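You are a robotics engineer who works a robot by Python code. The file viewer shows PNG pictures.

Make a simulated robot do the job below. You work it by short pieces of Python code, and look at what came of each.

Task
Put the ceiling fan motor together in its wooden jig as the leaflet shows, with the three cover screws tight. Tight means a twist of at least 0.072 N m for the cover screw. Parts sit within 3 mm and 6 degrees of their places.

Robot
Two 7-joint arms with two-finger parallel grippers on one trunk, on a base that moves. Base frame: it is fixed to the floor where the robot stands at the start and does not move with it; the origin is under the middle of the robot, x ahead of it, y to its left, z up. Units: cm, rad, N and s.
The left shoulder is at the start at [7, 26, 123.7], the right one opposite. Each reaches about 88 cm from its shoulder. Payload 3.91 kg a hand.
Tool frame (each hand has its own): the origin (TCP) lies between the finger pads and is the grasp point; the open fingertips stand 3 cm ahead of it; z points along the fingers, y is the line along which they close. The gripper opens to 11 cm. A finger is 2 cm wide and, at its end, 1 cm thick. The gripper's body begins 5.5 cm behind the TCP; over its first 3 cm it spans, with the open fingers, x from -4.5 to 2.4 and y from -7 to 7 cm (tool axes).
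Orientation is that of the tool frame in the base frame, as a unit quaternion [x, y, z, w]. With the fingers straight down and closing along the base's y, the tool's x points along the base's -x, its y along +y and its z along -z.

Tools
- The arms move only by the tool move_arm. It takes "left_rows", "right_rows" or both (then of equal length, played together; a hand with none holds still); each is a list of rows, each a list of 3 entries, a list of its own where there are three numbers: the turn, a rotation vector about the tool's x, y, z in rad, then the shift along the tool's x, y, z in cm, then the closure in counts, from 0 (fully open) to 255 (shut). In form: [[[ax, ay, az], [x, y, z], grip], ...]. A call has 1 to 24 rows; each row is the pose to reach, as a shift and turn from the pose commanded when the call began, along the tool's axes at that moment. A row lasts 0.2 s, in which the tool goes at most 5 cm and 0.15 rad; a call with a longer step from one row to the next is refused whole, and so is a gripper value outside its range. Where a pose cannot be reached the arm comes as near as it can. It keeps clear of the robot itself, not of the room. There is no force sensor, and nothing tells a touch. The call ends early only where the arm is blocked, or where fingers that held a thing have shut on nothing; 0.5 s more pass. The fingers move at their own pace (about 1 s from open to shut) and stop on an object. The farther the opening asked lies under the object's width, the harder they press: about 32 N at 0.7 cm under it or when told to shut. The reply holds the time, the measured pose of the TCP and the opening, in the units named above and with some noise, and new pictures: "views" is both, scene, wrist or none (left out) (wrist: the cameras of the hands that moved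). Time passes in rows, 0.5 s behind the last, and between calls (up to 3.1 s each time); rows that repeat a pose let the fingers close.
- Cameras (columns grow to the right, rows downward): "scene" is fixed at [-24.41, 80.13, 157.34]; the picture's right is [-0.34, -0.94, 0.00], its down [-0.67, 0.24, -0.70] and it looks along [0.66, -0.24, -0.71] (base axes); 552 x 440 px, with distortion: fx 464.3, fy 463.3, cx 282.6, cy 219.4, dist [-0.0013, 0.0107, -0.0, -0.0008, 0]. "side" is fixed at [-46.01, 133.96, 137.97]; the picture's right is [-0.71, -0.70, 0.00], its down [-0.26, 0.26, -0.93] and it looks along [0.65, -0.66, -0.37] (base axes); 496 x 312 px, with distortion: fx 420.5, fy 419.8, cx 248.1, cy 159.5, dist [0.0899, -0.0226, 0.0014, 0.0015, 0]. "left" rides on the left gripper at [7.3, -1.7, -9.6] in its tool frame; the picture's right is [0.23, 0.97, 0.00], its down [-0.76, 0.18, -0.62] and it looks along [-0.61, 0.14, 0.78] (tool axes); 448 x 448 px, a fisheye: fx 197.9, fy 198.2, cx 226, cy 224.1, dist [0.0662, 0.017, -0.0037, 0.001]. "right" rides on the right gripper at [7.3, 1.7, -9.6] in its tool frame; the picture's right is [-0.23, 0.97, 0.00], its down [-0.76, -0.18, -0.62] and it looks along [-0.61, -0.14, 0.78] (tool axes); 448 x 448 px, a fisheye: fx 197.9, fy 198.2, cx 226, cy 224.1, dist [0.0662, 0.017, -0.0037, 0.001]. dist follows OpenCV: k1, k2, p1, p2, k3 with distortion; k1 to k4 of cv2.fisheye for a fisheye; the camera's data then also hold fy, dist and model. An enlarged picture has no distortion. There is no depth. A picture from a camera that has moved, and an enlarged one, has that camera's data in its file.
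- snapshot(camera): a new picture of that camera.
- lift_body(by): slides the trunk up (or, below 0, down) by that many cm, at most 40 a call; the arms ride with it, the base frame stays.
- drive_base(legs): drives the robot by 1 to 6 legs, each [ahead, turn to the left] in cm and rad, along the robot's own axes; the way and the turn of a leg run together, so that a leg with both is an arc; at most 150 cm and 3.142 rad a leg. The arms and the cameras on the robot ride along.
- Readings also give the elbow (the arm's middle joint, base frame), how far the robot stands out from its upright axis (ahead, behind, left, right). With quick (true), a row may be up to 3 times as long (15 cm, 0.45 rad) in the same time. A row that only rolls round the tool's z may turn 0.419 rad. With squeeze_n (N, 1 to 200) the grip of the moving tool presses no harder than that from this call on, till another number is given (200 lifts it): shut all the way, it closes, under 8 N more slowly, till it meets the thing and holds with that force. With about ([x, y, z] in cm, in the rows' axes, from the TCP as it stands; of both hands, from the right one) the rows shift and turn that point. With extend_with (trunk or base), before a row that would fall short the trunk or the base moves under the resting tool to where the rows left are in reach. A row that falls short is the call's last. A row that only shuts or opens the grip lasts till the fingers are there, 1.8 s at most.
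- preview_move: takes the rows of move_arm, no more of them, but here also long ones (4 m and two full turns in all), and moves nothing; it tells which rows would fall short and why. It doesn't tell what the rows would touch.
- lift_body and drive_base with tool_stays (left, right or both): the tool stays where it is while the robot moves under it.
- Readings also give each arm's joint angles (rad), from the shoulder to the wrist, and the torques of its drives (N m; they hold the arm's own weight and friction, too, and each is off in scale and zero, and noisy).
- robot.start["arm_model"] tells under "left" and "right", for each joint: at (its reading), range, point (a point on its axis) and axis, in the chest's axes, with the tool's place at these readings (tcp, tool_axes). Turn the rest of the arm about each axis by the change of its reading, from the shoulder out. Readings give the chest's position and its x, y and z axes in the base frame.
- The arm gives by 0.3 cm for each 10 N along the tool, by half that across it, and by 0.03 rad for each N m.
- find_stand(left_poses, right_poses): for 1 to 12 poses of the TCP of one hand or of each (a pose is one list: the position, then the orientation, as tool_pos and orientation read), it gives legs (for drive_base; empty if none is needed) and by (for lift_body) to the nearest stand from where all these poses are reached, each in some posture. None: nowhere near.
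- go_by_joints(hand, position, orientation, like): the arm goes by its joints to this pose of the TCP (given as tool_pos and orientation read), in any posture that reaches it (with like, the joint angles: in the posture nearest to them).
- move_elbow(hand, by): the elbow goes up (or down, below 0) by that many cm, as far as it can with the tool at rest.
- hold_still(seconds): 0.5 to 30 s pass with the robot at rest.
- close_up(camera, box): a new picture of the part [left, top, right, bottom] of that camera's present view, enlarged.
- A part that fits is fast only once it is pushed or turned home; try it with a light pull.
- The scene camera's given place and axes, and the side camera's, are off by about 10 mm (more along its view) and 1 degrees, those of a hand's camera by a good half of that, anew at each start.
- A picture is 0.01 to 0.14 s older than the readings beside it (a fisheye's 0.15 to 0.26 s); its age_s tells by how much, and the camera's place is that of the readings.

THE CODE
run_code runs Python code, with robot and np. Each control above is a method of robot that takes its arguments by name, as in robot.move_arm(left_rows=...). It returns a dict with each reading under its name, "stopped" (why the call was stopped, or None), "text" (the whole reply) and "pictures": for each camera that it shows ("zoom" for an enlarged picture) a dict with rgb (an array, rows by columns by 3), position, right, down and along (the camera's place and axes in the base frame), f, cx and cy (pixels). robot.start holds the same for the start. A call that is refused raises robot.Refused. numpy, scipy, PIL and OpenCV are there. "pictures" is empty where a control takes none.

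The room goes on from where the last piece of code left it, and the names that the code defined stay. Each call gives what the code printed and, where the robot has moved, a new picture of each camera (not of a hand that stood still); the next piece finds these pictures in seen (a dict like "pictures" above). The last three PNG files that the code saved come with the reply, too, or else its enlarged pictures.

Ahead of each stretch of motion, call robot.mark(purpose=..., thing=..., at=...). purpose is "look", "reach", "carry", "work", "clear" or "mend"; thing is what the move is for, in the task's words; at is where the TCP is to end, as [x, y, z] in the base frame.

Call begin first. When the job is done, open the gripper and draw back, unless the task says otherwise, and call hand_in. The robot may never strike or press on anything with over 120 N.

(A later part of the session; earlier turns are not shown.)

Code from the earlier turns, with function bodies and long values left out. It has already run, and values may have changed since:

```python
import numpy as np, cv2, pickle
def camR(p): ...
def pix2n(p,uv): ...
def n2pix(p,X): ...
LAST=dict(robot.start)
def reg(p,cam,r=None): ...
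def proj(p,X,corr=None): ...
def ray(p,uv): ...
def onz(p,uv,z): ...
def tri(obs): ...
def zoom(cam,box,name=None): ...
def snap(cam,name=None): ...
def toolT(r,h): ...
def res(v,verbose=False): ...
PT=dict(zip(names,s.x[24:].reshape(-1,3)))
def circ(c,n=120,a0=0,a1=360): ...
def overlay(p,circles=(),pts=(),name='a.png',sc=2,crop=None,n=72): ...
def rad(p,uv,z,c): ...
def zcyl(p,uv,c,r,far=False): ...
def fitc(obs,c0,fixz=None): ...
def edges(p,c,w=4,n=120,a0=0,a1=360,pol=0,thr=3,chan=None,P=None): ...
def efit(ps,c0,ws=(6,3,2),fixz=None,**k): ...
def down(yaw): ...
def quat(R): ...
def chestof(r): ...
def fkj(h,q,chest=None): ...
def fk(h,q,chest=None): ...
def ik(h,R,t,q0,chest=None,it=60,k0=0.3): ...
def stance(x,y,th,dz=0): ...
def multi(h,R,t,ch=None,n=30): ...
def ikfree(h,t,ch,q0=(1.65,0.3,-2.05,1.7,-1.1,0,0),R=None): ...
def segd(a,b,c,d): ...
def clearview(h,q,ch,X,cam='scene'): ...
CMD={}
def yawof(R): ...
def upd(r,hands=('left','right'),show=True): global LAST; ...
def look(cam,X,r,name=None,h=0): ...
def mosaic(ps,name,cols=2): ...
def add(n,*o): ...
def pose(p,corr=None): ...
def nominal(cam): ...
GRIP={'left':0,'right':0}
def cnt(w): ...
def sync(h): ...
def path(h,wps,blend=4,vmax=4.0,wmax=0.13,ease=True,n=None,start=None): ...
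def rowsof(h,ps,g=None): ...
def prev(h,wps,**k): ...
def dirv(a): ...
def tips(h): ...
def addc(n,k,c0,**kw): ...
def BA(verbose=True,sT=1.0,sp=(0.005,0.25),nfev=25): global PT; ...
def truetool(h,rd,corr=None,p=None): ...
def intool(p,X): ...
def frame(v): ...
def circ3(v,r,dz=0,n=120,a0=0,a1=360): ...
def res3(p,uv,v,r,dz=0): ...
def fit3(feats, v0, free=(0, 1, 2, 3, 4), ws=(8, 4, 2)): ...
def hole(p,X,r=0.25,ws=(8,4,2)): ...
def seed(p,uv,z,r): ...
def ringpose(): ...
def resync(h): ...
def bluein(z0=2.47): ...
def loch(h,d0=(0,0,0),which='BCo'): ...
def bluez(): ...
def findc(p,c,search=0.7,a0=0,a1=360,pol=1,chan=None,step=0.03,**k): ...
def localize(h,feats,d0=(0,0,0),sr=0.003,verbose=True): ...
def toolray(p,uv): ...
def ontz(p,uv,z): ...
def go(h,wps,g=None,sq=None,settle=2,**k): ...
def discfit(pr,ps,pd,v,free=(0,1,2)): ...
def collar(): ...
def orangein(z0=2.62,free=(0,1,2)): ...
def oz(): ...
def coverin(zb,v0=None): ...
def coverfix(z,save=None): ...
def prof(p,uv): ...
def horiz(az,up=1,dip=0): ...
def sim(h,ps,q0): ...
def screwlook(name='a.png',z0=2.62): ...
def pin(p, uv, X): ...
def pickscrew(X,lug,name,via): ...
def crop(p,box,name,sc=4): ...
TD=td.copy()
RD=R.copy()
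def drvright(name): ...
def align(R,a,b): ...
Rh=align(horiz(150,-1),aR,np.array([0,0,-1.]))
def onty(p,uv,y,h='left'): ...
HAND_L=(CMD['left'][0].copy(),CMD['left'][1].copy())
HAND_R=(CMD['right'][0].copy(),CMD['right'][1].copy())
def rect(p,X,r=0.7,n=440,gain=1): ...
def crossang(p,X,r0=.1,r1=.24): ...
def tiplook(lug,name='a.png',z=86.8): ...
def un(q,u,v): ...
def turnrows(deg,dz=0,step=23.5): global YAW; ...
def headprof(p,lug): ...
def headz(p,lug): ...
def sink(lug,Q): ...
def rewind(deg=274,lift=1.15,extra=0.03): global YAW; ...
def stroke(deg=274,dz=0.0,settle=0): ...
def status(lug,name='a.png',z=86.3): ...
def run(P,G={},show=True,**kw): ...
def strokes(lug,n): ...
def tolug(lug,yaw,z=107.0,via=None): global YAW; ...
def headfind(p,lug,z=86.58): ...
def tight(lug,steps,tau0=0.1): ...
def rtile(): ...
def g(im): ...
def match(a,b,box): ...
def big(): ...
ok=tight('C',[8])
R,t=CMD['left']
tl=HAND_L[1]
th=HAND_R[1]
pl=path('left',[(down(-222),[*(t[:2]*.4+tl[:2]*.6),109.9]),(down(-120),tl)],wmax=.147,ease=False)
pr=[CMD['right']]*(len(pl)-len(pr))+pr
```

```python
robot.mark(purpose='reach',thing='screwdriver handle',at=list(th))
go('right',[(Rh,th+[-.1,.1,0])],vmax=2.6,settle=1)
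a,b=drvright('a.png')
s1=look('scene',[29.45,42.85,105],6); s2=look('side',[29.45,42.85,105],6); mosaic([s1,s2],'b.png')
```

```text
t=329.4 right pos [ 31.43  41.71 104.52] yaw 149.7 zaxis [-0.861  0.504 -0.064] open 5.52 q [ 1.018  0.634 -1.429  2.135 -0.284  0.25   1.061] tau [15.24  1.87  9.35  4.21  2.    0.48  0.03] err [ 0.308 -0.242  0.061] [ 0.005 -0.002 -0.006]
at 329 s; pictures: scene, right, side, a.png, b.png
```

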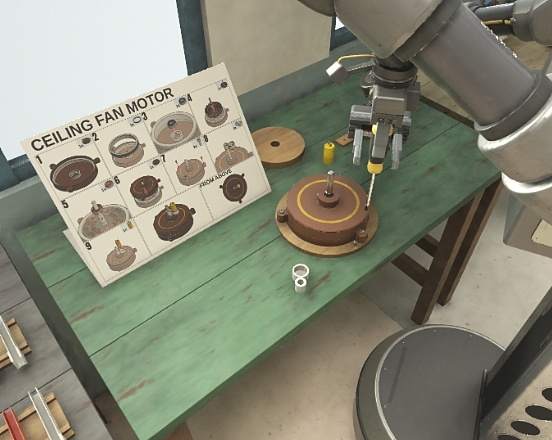

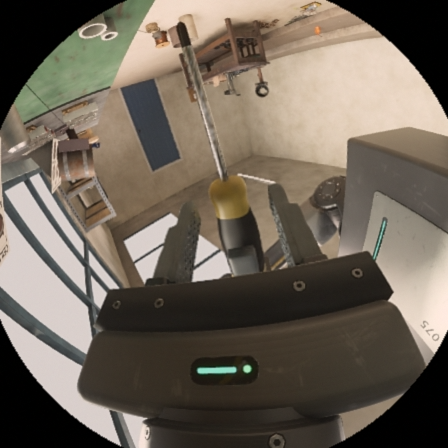

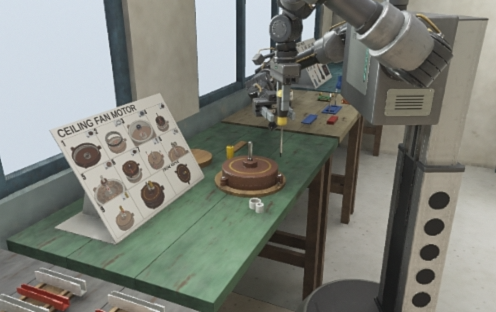

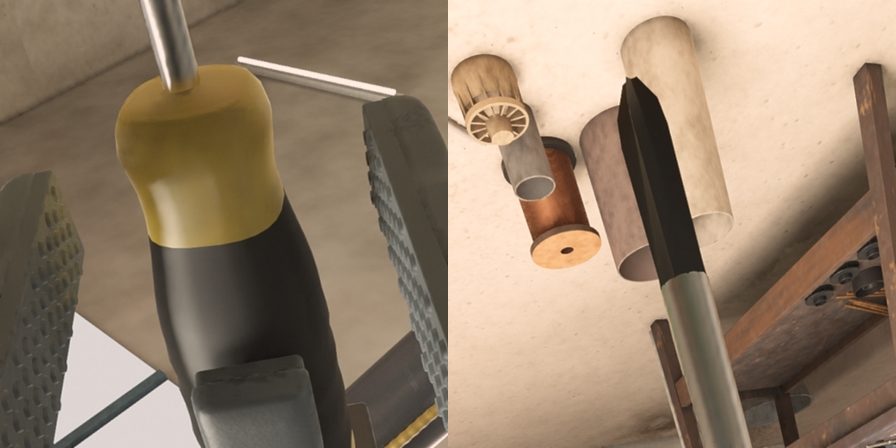

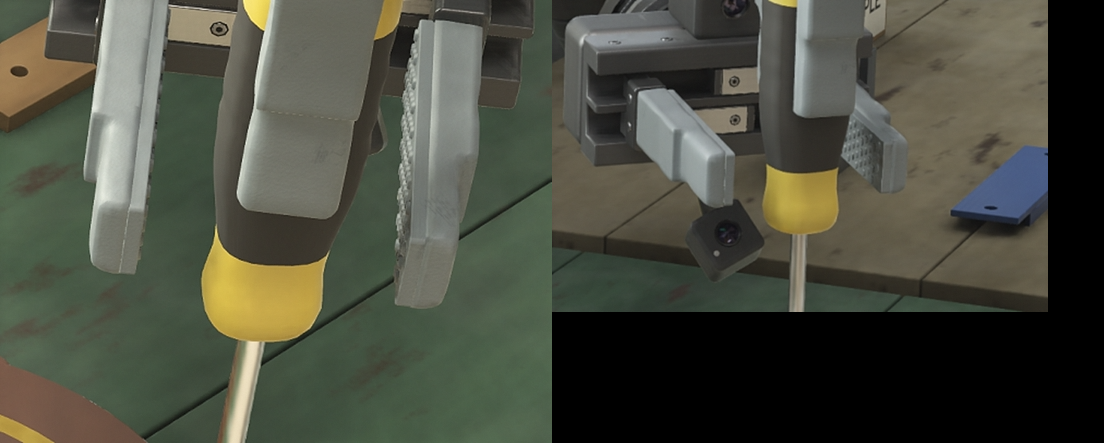

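```python
robot.mark(purpose='reach',thing='screwdriver handle',at=list(th))
run({'right':[CMD['right']]},{'right':255},show=False)
print(LAST['right_opening'],LAST['left_opening'])
if 2.3<LAST['right_opening']<3.0:
    robot.mark(purpose='clear',thing='screwdriver, left hand lets go',at=list(CMD['left'][1]))
    run({'left':[CMD['left']]},{'left':cnt(6.5)})
a,b=drvright('a.png')
s1=look('scene',[29.45,42.85,107],7); s2=look('side',[29.45,42.85,107],7); mosaic([s1,s2],'b.png'); print(LAST['right_opening'])
```

```text
2.75 2.89
t=331.0 left pos [ 29.42  42.89 109.86] yaw -120.3 zaxis [ 0.002  0.001 -1.   ] open 6.48 q [ 2.169  0.126 -1.756  2.255 -1.103  0.391  0.829] tau [15.87  1.79  5.44 -3.04  0.01 -0.06  0.14] err [-0.03  0.04 -0.04] [ 0.001 -0.002 -0.004]
2.75
at 331 s; pictures: scene, right, left, side, a.png, b.png
```

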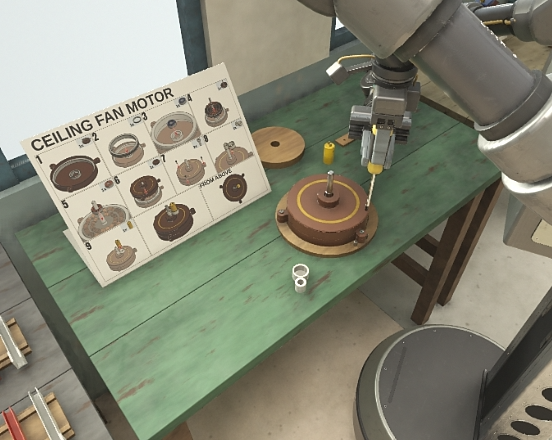

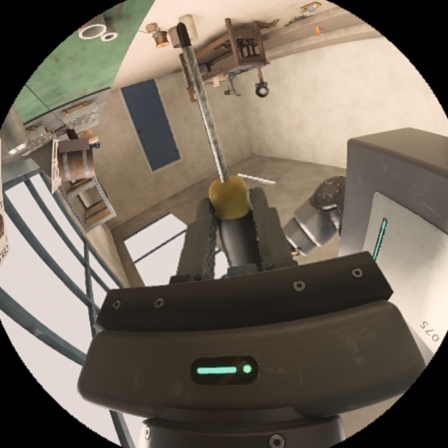

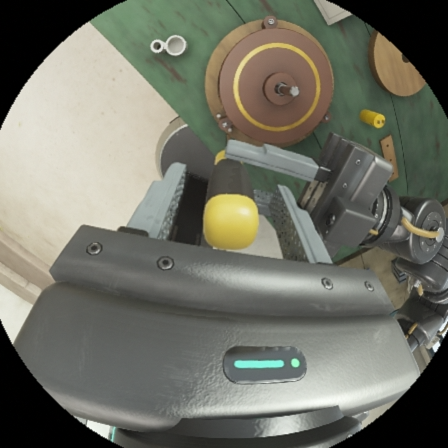

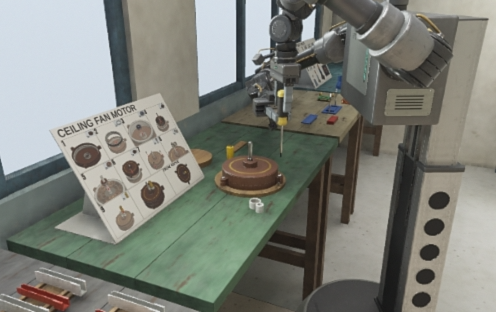

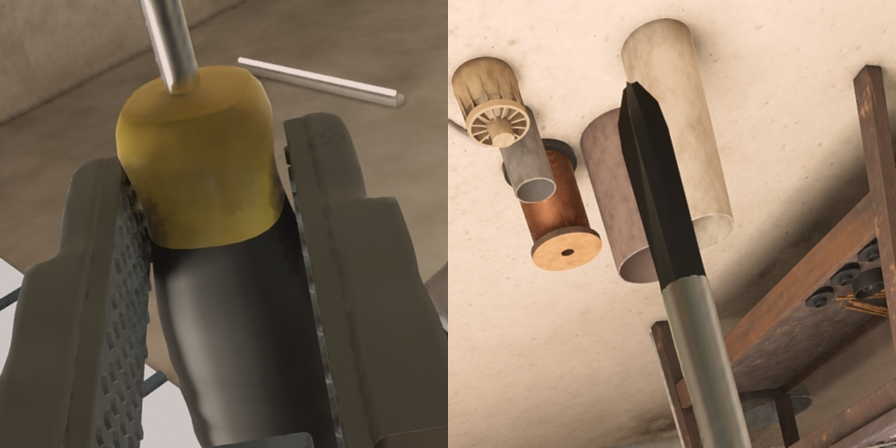

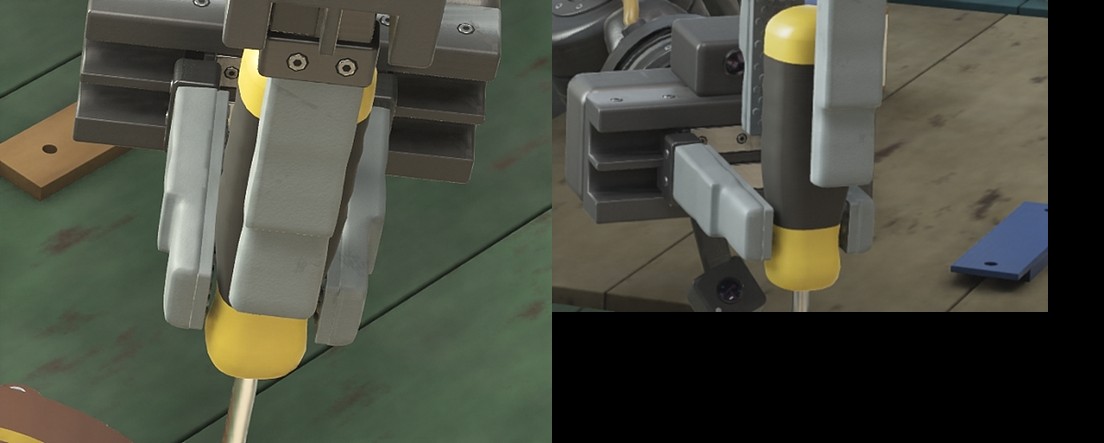

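```python
print({k:np.round(v,2) for k,v in PT.items()})
wr=[(horiz(200,-1,60),[55,32,104.5]),(RD,[76,26,95]),(RD,TD+[-.5,0,4])]
prev('right',wr)
cS=PT['clipS']
wl=[(None,[31.9,47.1,110.2]),(down(-112),[30.5,51.5,109]),(down(-40),[23.5,58.3,97]),(down(-21),[cS[0],cS[1],91])]
prev('left',wl)
pr=path('right',wr,wmax=.14)
for R,t in pr: print(np.round(t,1),np.round(t+R@[12.6,0,2.9],1),np.round(t+R@[-9,0,1.6],1))
z1=look('scene',[24.2,58.4,83],3); z2=look('side',[24.2,58.4,83],3); z3=look('left',[24.2,58.4,83],3); z4=look('right',[24.2,58.4,83],3); mosaic([z1,z2,z3,z4],'a.png')
```

```text
{'hA': array([29.01, 43.18, 84.73]), 'hB': array([39.98, 56.65, 84.74]), 'hC': array([46.18, 40.37, 84.72]), 'seat': array([38.36, 46.73, 83.47]), 'c1': array([28.52, 86.64, 82.88]), 'c2': array([25.94, 69.44, 82.88]), 'c3': array([12.3 , 80.28, 82.88]), 'boss': array([22.29, 78.84, 86.52]), 'orange': array([36.6 , 63.35, 83.02]), 'clipL': array([25.51, 57.88, 83.89]), 'clipS': array([22.79, 58.92, 84.1 ]), 'blue': array([64.36, 15.19, 82.95]), 'sc1': array([62.52, 31.14, 83.83]), 'sc2': array([63.94, 27.39, 83.83]), 'sc3': array([65.38, 23.61, 83.82]), 'shaft': array([65.3 , 49.42, 96.18]), 'cap': array([56.56, 38.45, 86.98]), 'ring': array([43.1 , 22.43, 84.08]), 'ringhov': array([38.48, 46.89, 87.43]), 'dtip': array([79.02, 37.53, 82.34]), 'dneck': array([80.78, 27.45, 82.99]), 'dblack': array([79.24, 35.88, 82.53])}
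25 rows: every row is in reach
16 rows: every row is in reach
[ 32.4  41.4 104.5] [31.2 42.3 91.6] [ 30.   42.5 113.2]
[ 34.9  40.4 104.5] [35.  41.  91.6] [ 31.5  41.3 112.9]
[ 37.5  39.3 104.5] [38.9 39.9 91.6] [ 33.1  40.  112.5]
[ 40.   38.2 104.5] [42.8 38.9 91.9] [ 34.8  38.6 112. ]
[ 42.5  37.2 104.5] [46.6 38.1 92.2] [ 36.6  37.1 111.4]
[ 45.1  36.1 104.5] [50.3 37.3 92.7] [ 38.4  35.6 110.7]
[ 47.6  35.1 104.5] [54.  36.6 93.3] [ 40.4  34.  110. ]
[ 50.2  34.  104.5] [57.5 36.1 94.1] [ 42.5  32.3 109.2]
[ 52.7  33.  104.5] [60.9 35.6 94.9] [ 44.8  30.6 108.4]
[ 55.2  31.9 104.4] [64.1 35.3 95.6] [ 47.1  28.9 107.5]
[ 57.1  31.4 103.5] [65.7 36.3 95.2] [ 49.5  27.2 106.2]
[ 59.1  30.8 102.6] [67.2 37.1 94.8] [ 52.   25.6 104.9]
[ 61.1  30.3 101.8] [68.4 37.9 94.4] [ 54.6  24.1 103.6]
[ 63.   29.7 100.9] [69.5 38.6 94.1] [ 57.3  22.7 102.3]
[ 65.   29.2 100. ] [70.5 39.1 93.8] [ 60.2  21.4 100.9]
[66.9 28.6 99.1] [71.3 39.4 93.5] [63.2 20.3 99.5]
[68.9 28.  98.2] [71.9 39.6 93.2] [66.2 19.3 98.2]
[70.8 27.5 97.3] [72.5 39.5 93. ] [69.3 18.5 96.8]
[72.8 26.9 96.5] [73.  39.3 92.7] [72.4 17.8 95.5]
[74.7 26.4 95.6] [73.5 38.8 92.3] [75.6 17.4 94.2]
[76.9 25.9 93.9] [74.7 38.3 91. ] [78.4 17.1 92.3]
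[79.2 25.7 90.8] [77.  38.1 87.9] [80.8 16.8 89.2]
[80.4 25.6 89.2] [78.2 38.  86.3] [82.  16.7 87.6]
at 331 s; pictures: scene, side, a.png
```

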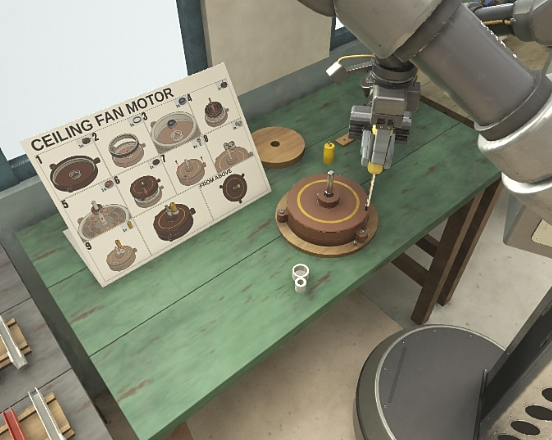

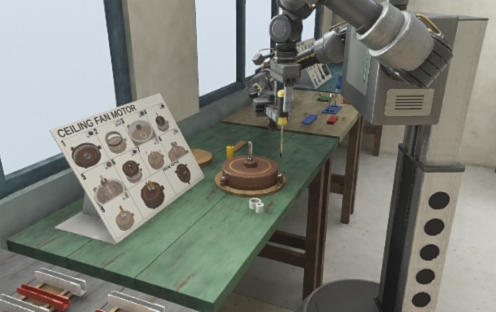

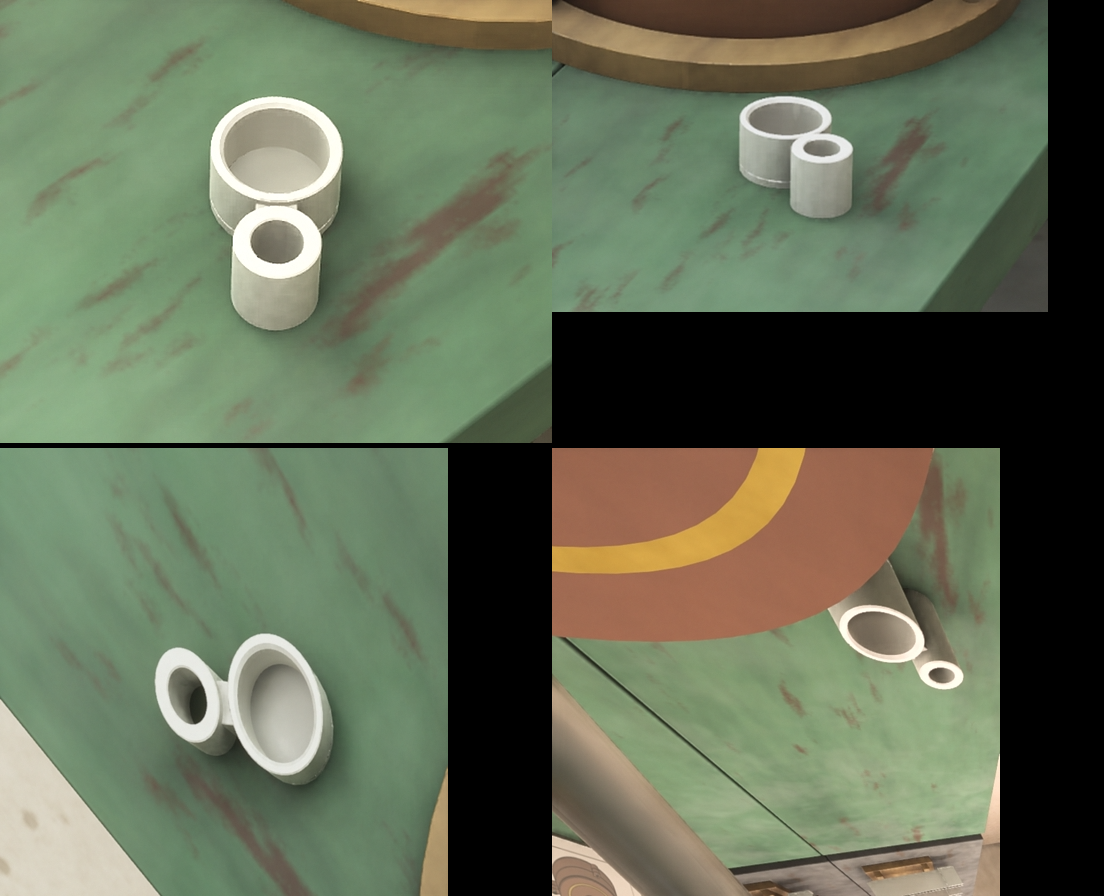

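```python
pl=path('left',wl,vmax=3.0,wmax=.115); pr=path('right',wr,wmax=.145)
print(len(pl),len(pr))
pr=[CMD['right']]*2+pr
gl=[GRIP['left']]*6+[cnt(4.6)]
robot.mark(purpose='carry',thing='screwdriver, back to its place',at=list(TD+[-.5,0,4]))
run({'left':pl,'right':pr},{'left':gl})
a=look('right',[80.5,28,84],6); b=look('right',[79,37,84],4); c=look('left',[24,58.5,83],3); d=look('scene',[80,30,85],12); mosaic([a,b,c,d],'a.png')
```

```text
19 22
t=336.3 left pos [22.61 58.85 91.18] yaw -21.1 zaxis [ 0.002  0.002 -1.   ] open 4.6 q [ 1.756  0.501 -2.112  2.155 -1.105 -0.106  1.979] tau [17.95 -1.32  5.89 -0.04  0.02 -0.03  0.09] err [-0.178 -0.071  0.18 ] [ 0.002 -0.002 -0.002]
t=336.3 right pos [80.66 25.63 89.4 ] yaw -80.0 zaxis [ 0.002  0.006 -1.   ] open 2.76 q [ 1.707  0.73  -2.203  1.3   -1.065  0.236 -1.904] tau [21.38 -1.17  8.16 -0.94  0.12 -0.08  0.04] err [0.242 0.067 0.2  ] [ 0.006 -0.002 -0.   ]
at 336 s; pictures: scene, right, left, side, a.png
```

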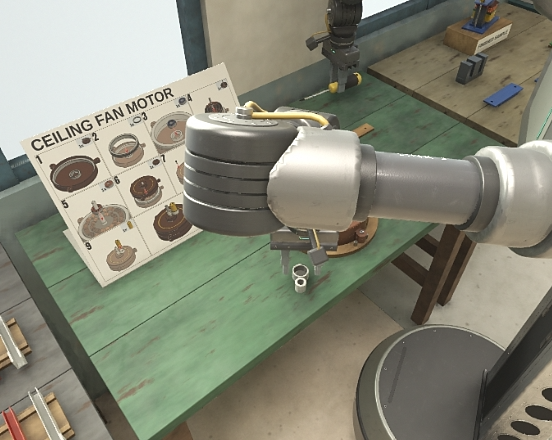

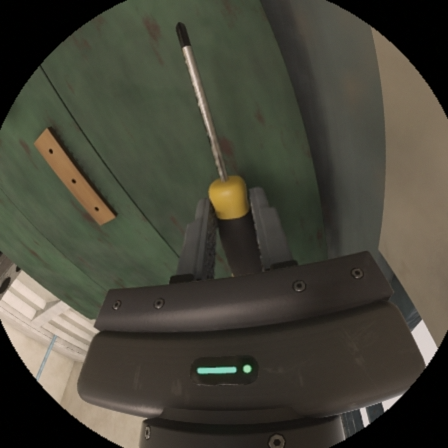

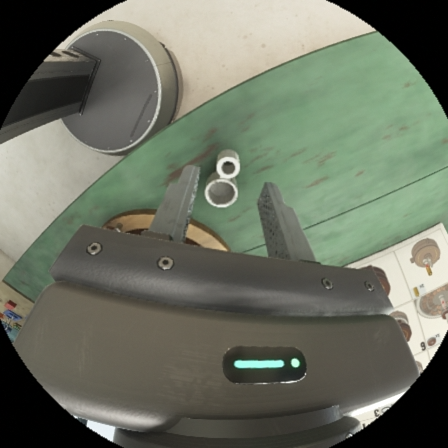

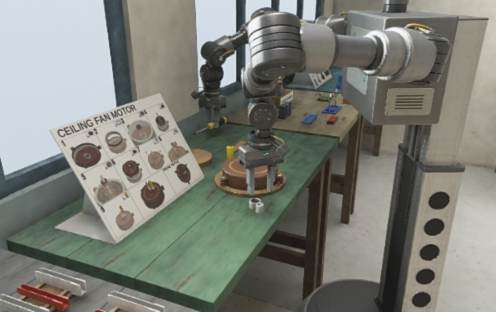

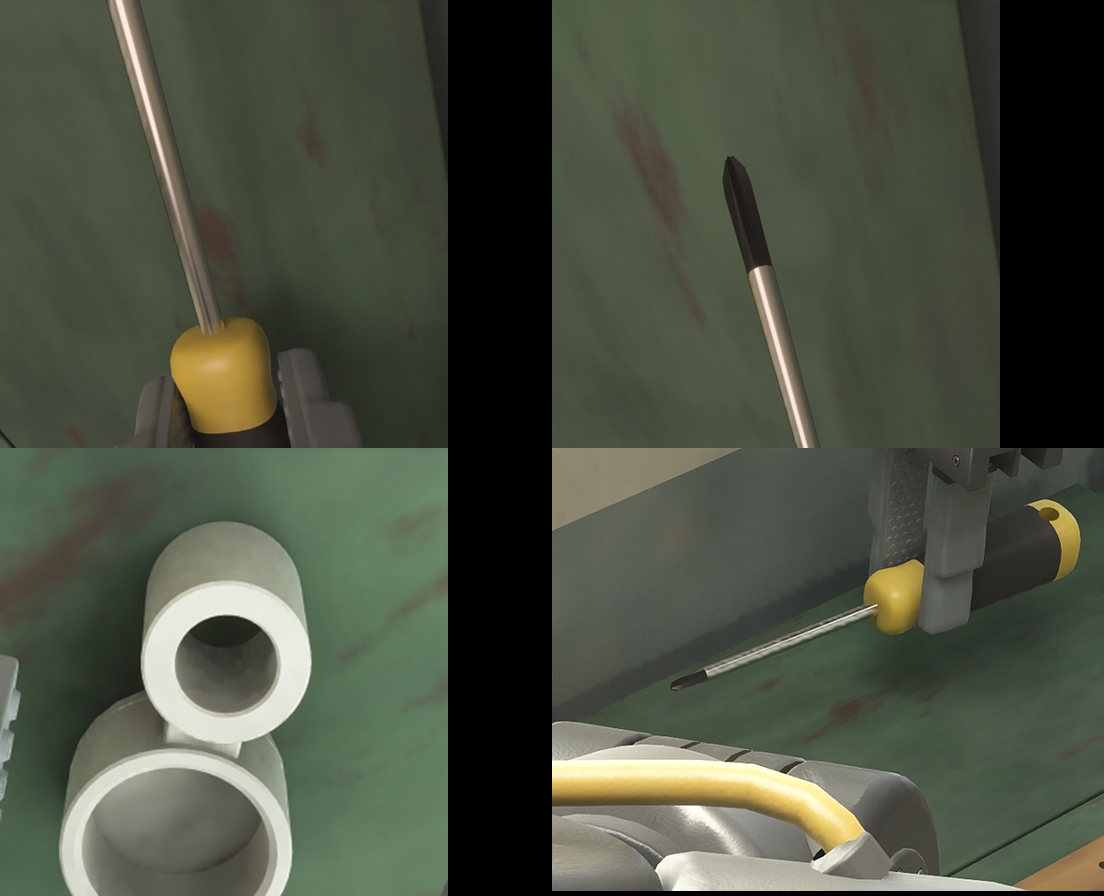

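```python
tp=np.array([80.6,25.5,85.25])
robot.mark(purpose='carry',thing='screwdriver, back to its place',at=list(tp))
R,t=CMD['right']
run({'right':[(RD,t+(tp-t)*s) for s in (.35,.75,.93,1,1)]})
a=look('right',[80.5,28,83],5); b=look('right',[79,37,82.3],3); c=look('side',[80,30,83],9); d=look('scene',[80,30,83],9); mosaic([a,b,c,d],'a.png')
```

```text
t=337.4 right pos [80.81 25.41 85.47] yaw -80.2 zaxis [ 0.005  0.006 -1.   ] open 2.76 q [ 1.602  0.723 -2.147  1.237 -1.04   0.194 -1.943] tau [18.94 -0.83  8.09  0.39  0.31  0.22  0.07] err [ 0.21 -0.09  0.22] [ 0.006 -0.005 -0.003]
at 337 s; pictures: scene, right, side, a.png
```

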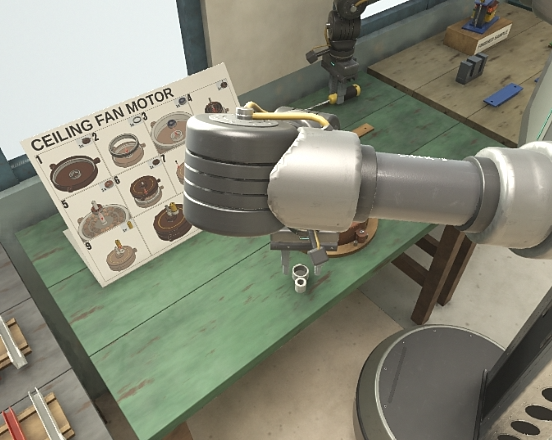

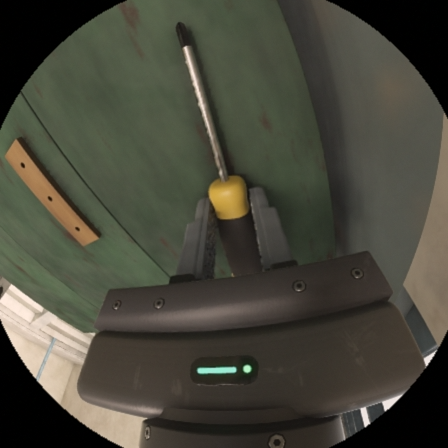

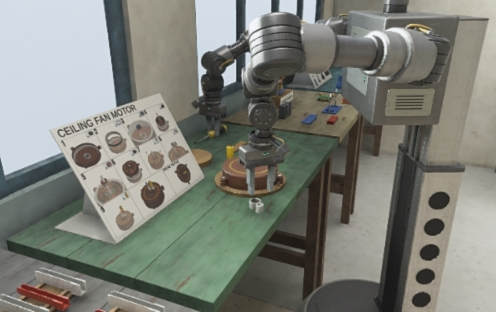

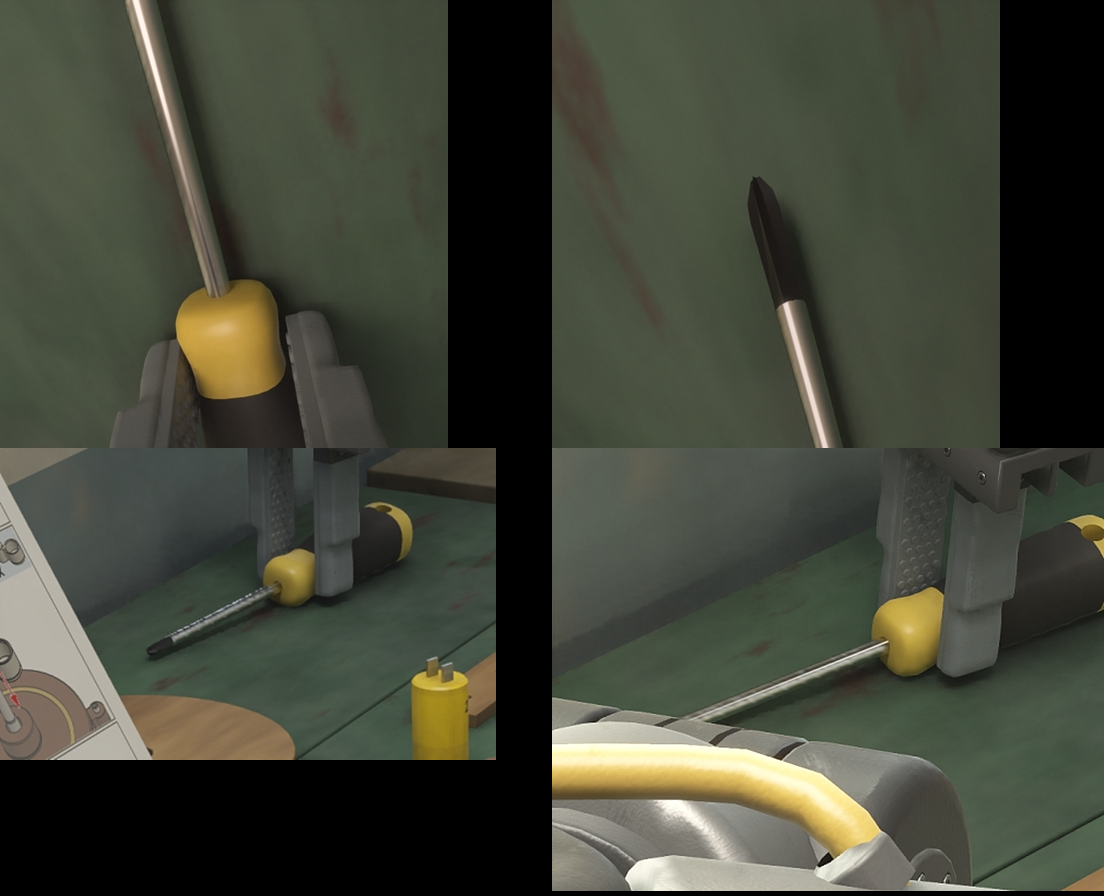

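```python
zs=[zoom('scene',[88,228,152,284]),zoom('scene',[140,192,212,250]),zoom('side',[128,138,176,176]),zoom('side',[96,200,144,238]),zoom('side',[128,172,176,210]),zoom('side',[160,158,208,196])]
mosaic(zs[:4],'a.png'); 
cp=PT['cap']
zc=[look('side',[*cp[:2],85],3),]
mosaic(zs[4:]+zc+[zoom('left',[370,230,448,310])],'b.png')
import os; print(sorted(os.listdir('.')))
```

```text
['.link', '.mark', '.new', '.shown', 'a.png', 'b.png', 'c.png', 'now.json', 'pics', 'printed.txt']
at 337 s; pictures: a.png, b.png
```

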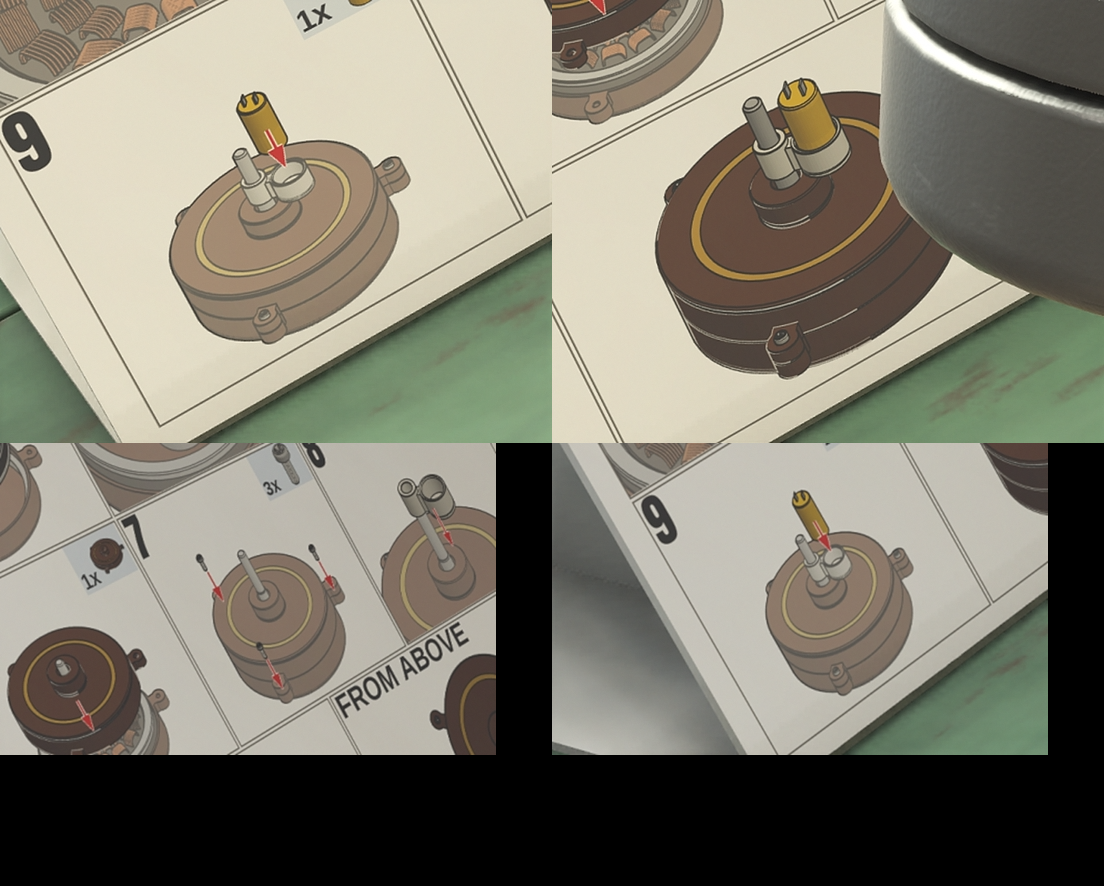

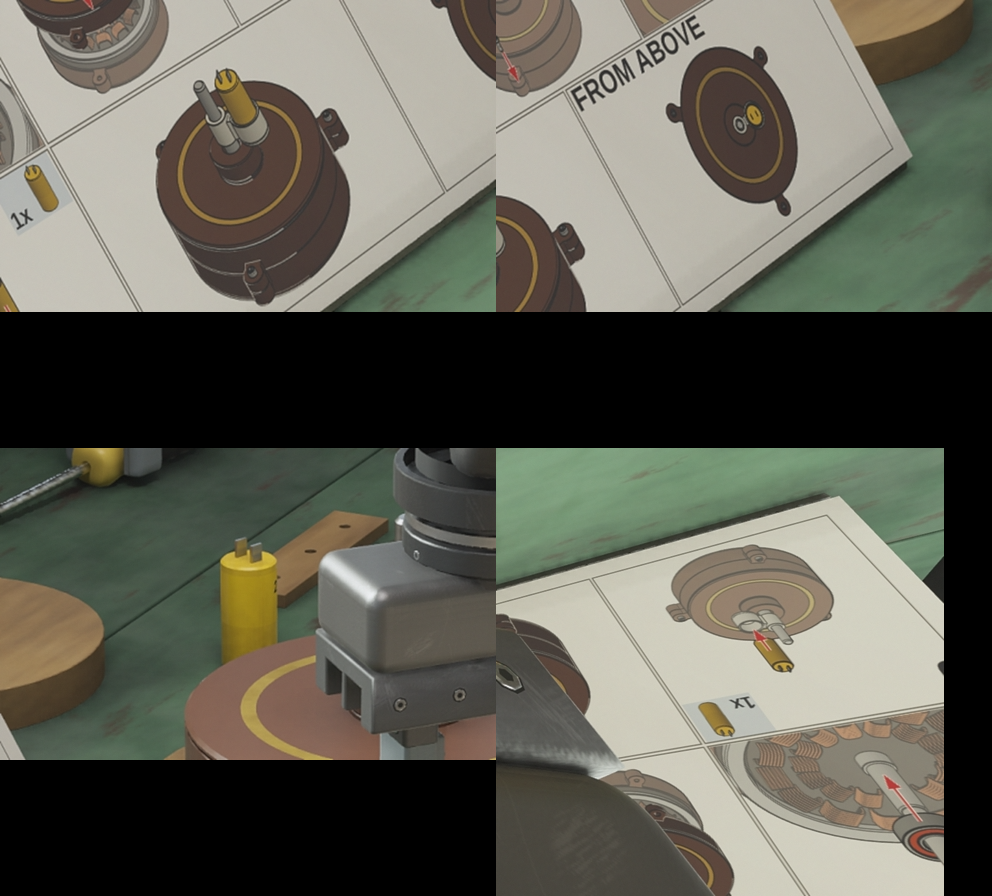

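```python
R,t=CMD['right']
robot.mark(purpose='clear',thing='screwdriver',at=list(t+[-.3,0,5]))
run({'right':[(R,t)]},{'right':cnt(4.8)},show=False)
hv=np.array([cp[0],cp[1],95.0])
wr=[(RD,t+[-.3,0,6]),(down(-100),[72,29,97]),(down(-165),[58.5,37.3,98]),(down(-180.5),hv)]
prev('right',wr,wmax=.14)
robot.mark(purpose='reach',thing='capacitor',at=list(hv))
go('right',wr,wmax=.14,settle=1)
a=look('right',[*cp[:2],85],2,h=3); c=look('side',[80,30,83],9); d=look('scene',[80,28,83],9); b=look('right',[80,28,83],9); mosaic([a,b,c,d],'a.png')
```

```text
16 rows: every row is in reach
t=341.8 right pos [56.79 38.43 94.99] yaw 179.7 zaxis [-0.004  0.004 -1.   ] open 4.76 q [ 1.777  0.407 -1.986  1.822 -1.197  0.101  0.642] tau [20.57  0.44  9.36 -0.13  0.03 -0.09  0.03] err [ 0.226 -0.025 -0.01 ] [0.004 0.004 0.003]
at 342 s; pictures: scene, right, side, a.png
```

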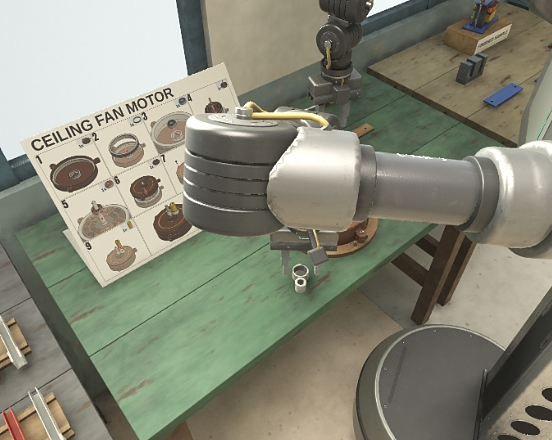

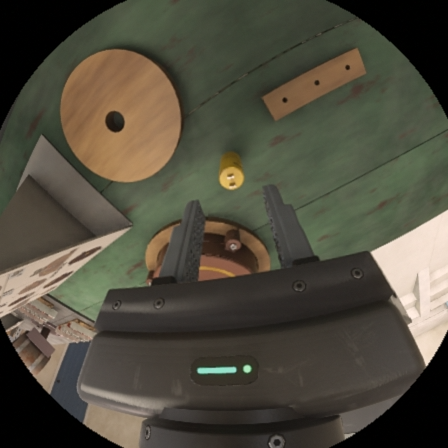

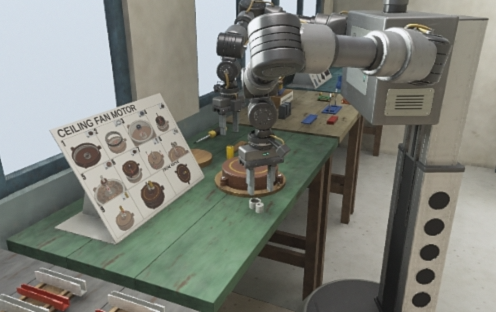

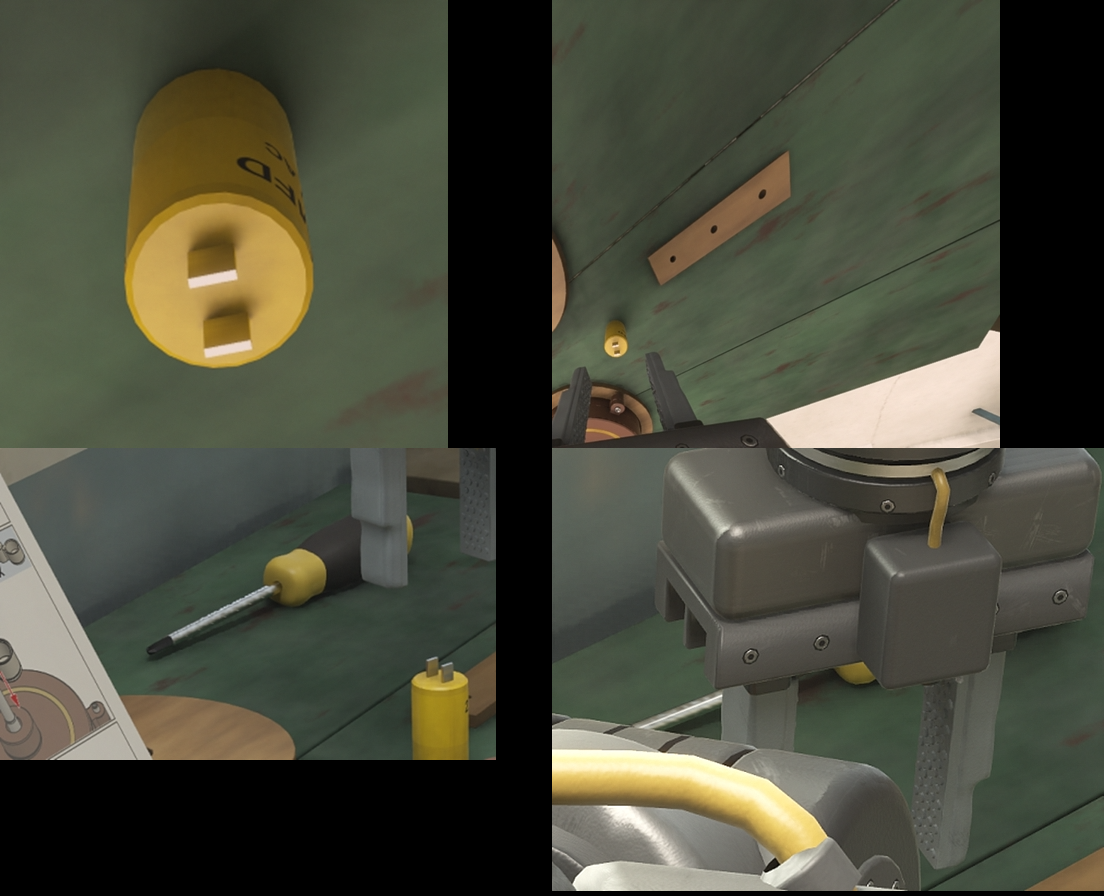

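```python
qa=a
ql=look('left',[24.3,58.35,83.6],3.3); mosaic([ql],'a.png')
```

```text
at 342 s; pictures: a.png
```

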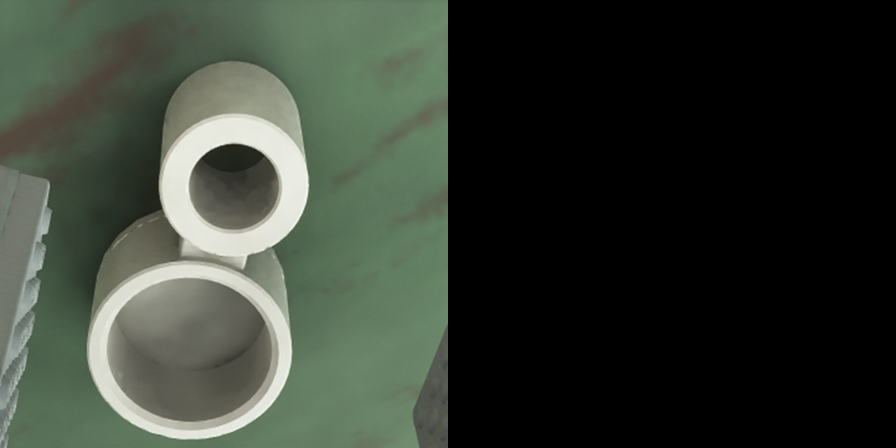

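```python
c1=onz(ql,[235,187],84.10)[0]; c2=onz(ql,[189,349],83.88)[0]
b1,i1=efit([ql],[*c1,.63],fixz=84.10,pol=1); o1,i2=efit([ql],[*c1[:2],84.06,1.05],fixz=84.06,pol=-1)
o2,i3=efit([ql],[*c2[:2],83.84,1.6],fixz=83.84,pol=-1); b2,i4=efit([ql],[*c2,1.28],fixz=83.86,pol=1)
print(b1,i1,o1,i2,o2,i3,b2,i4,sep='\n')
print(intool(ql,b1),intool(ql,o2)); d=o2-b1; print(np.degrees(np.arctan2(d[1],d[0])),np.hypot(*d[:2]))
overlay(ql,[b1,o1,o2,b2,np.r_[b1[:2],81.93,1.03]],name='a.png')
cc=onz(qa,[219,283],86.98)[0]; ct,i=efit([qa],[*cc[:2],86.9,1.27],fixz=86.9,pol=-1); print(ct,i,intool(qa,ct))
bl=onz(qa,[[213,279],[228,349]],87.75); d=bl[0]-bl[1]; print(bl,np.degrees(np.arctan2(d[1],d[0])))
overlay(qa,[ct,np.r_[ct[:2],81.98,ct[3]]],name='b.png')
```

```text
[22.972 58.69  84.1    0.637]
[(120, 0.001)]
[22.988 58.688 84.06   1.062]
[(119, 0.002)]
[25.729 57.644 83.84   1.616]
[(113, 0.001)]
[25.682 57.649 83.86   1.298]
[(120, 0.001)]
[-0.326  0.001  7.007] [-3.275  0.01   7.264]
-20.767192111701302 2.94855825240664
[56.24  38.462 86.9    1.247] [(120, 0.003)] [-0.297 -0.028  8.163]
[[56.712 38.442 87.75 ]
 [55.709 38.474 87.75 ]] -1.8292781307096453
at 342 s; pictures: a.png, b.png
```

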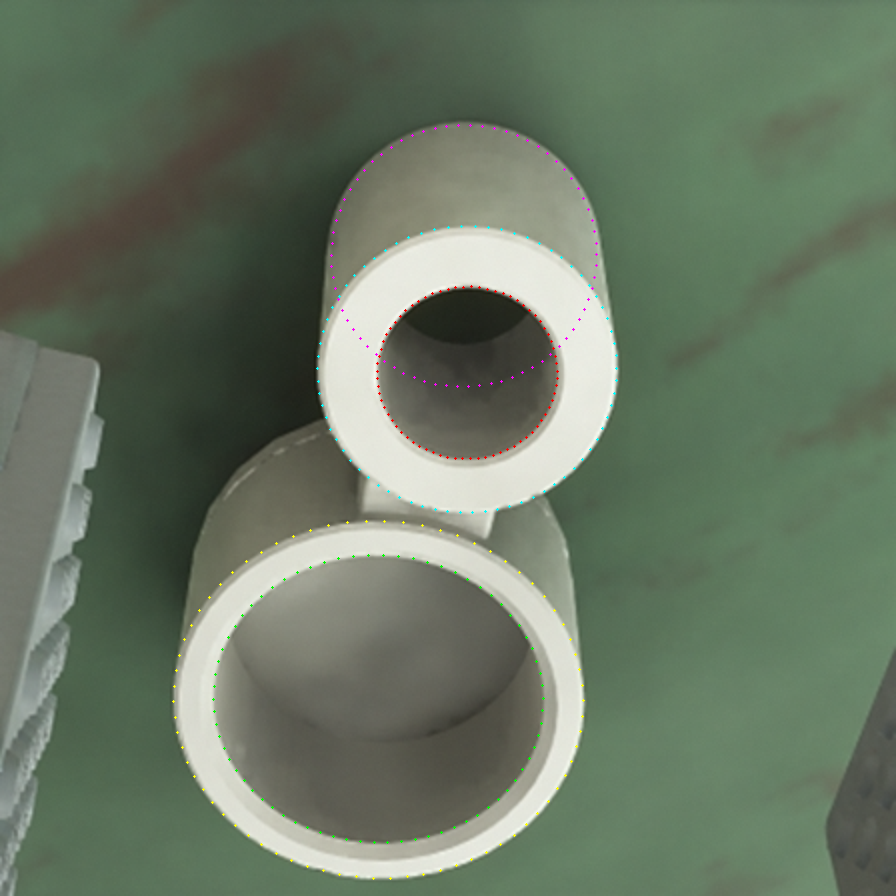

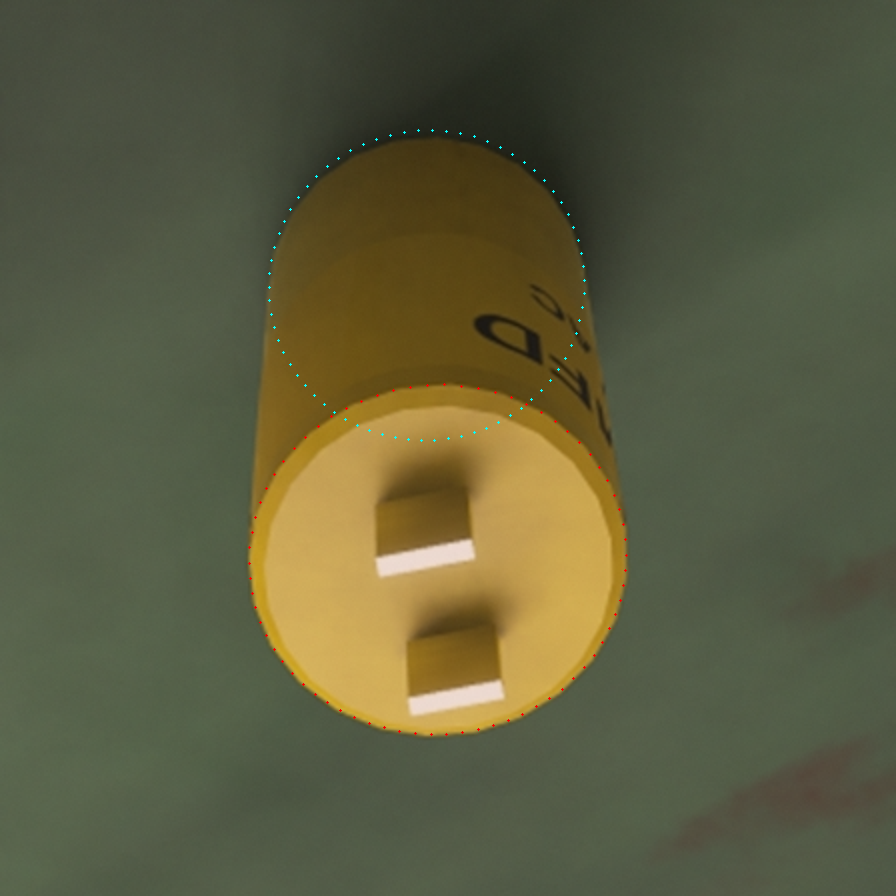

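```python
R,t=CMD['left']; tg=t+R@[-.2,0,0]; tg[2]=85.35
robot.mark(purpose='reach',thing='white capacitor clip',at=list(tg))
run({'left':[(R,t+(tg-t)*np.array([min(1,s*1.5),min(1,s*1.5),s])) for s in (.3,.7,.92,1,1)]})
ql=look('left',[24.3,58.35,83.6],3.6)
c=findc(ql,[*b1[:2],84.10,.63],search=.8,pol=1); b1,i1=efit([ql],c,fixz=84.10,pol=1); o1,i2=efit([ql],[*b1[:2],84.06,1.05],fixz=84.06,pol=-1)
print(b1,i1,o1,i2,intool(ql,o1))
s1=look('scene',[23.5,58.6,84],3); s2=look('side',[23.5,58.6,84],3); mosaic([ql,s1,s2],'a.png')
```

```text
t=343.0 left pos [22.89 58.91 85.26] yaw -21.0 zaxis [-0.002  0.002 -1.   ] open 4.6 q [ 1.62   0.48  -2.138  2.053 -1.061 -0.206  1.901] tau [18.34 -0.7   5.68  0.67  0.09 -0.11  0.09] err [-0.084  0.061 -0.09 ] [0.002 0.002 0.   ]
[22.966 58.842 84.1    0.649] [(118, 0.009)] [22.964 58.82  84.06   1.045] [(115, 0.001)] [-0.051  0.001  1.294]
at 343 s; pictures: scene, left, side, a.png
```

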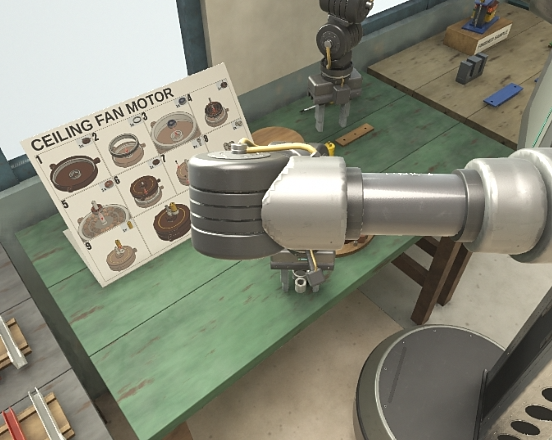

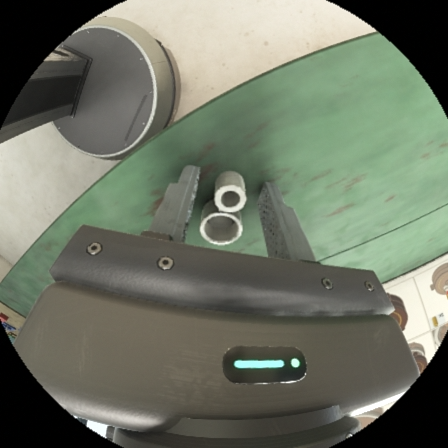

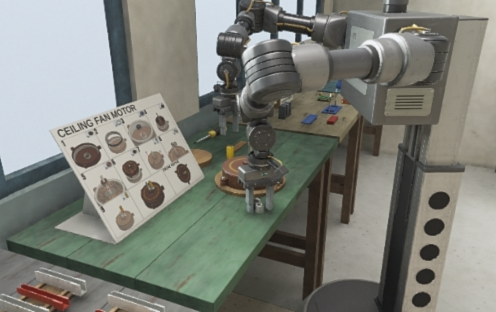

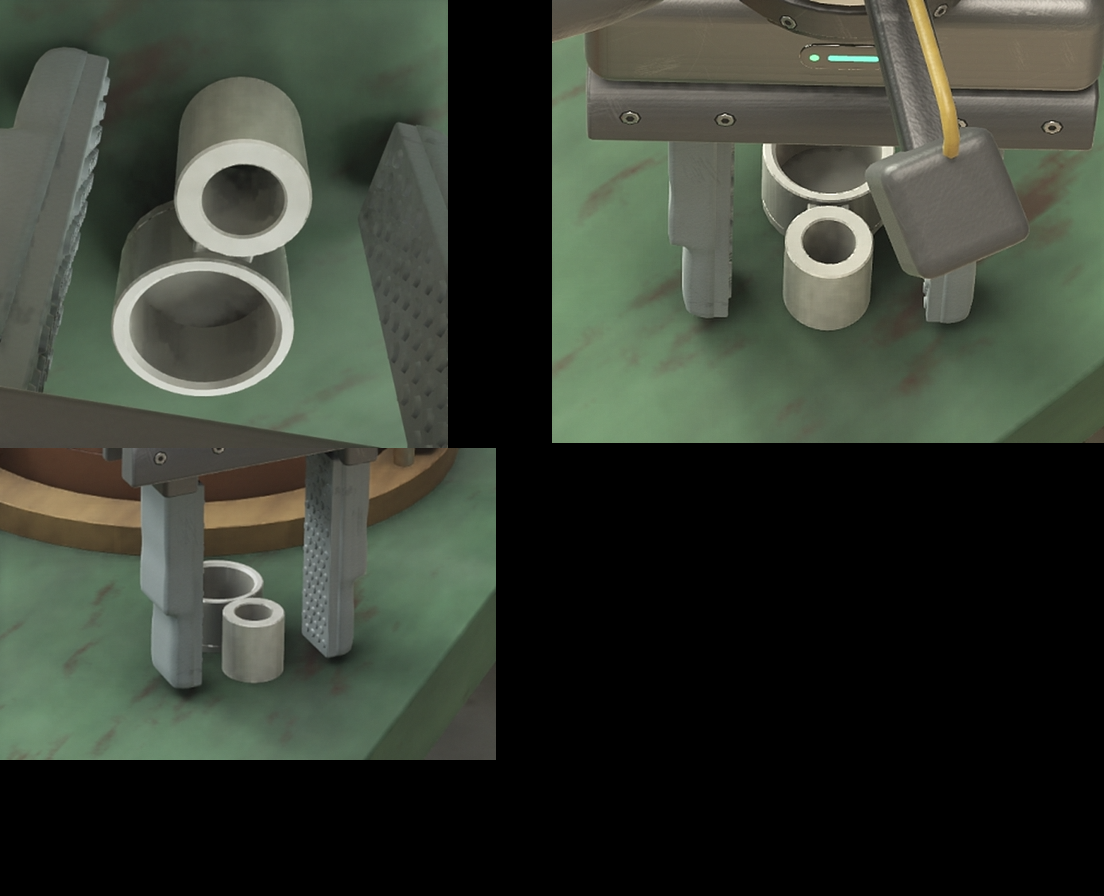

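```python
ql0=ql
run({'left':[CMD['left']]},{'left':255})
def clipin(name='a.png'):
    R,t=toolT(LAST,'left'); return look('left',t+R@[-1.3,0,1.9],3.6)
qg=clipin()
s1=look('scene',[23.5,58.6,84],3); s2=look('side',[23.5,58.6,84],3); mosaic([qg,s1,s2],'a.png')
```

```text
t=343.8 left pos [22.91 58.94 85.24] yaw -21.1 zaxis [ 0.     0.002 -1.   ] open 1.98 q [ 1.62   0.48  -2.138  2.051 -1.061 -0.206  1.899] tau [18.38 -0.13  5.63  0.79  0.03 -0.06  0.1 ] err [-0.064  0.091 -0.11 ] [ 0.002 -0.    -0.002]
at 344 s; pictures: scene, left, side, a.png
```

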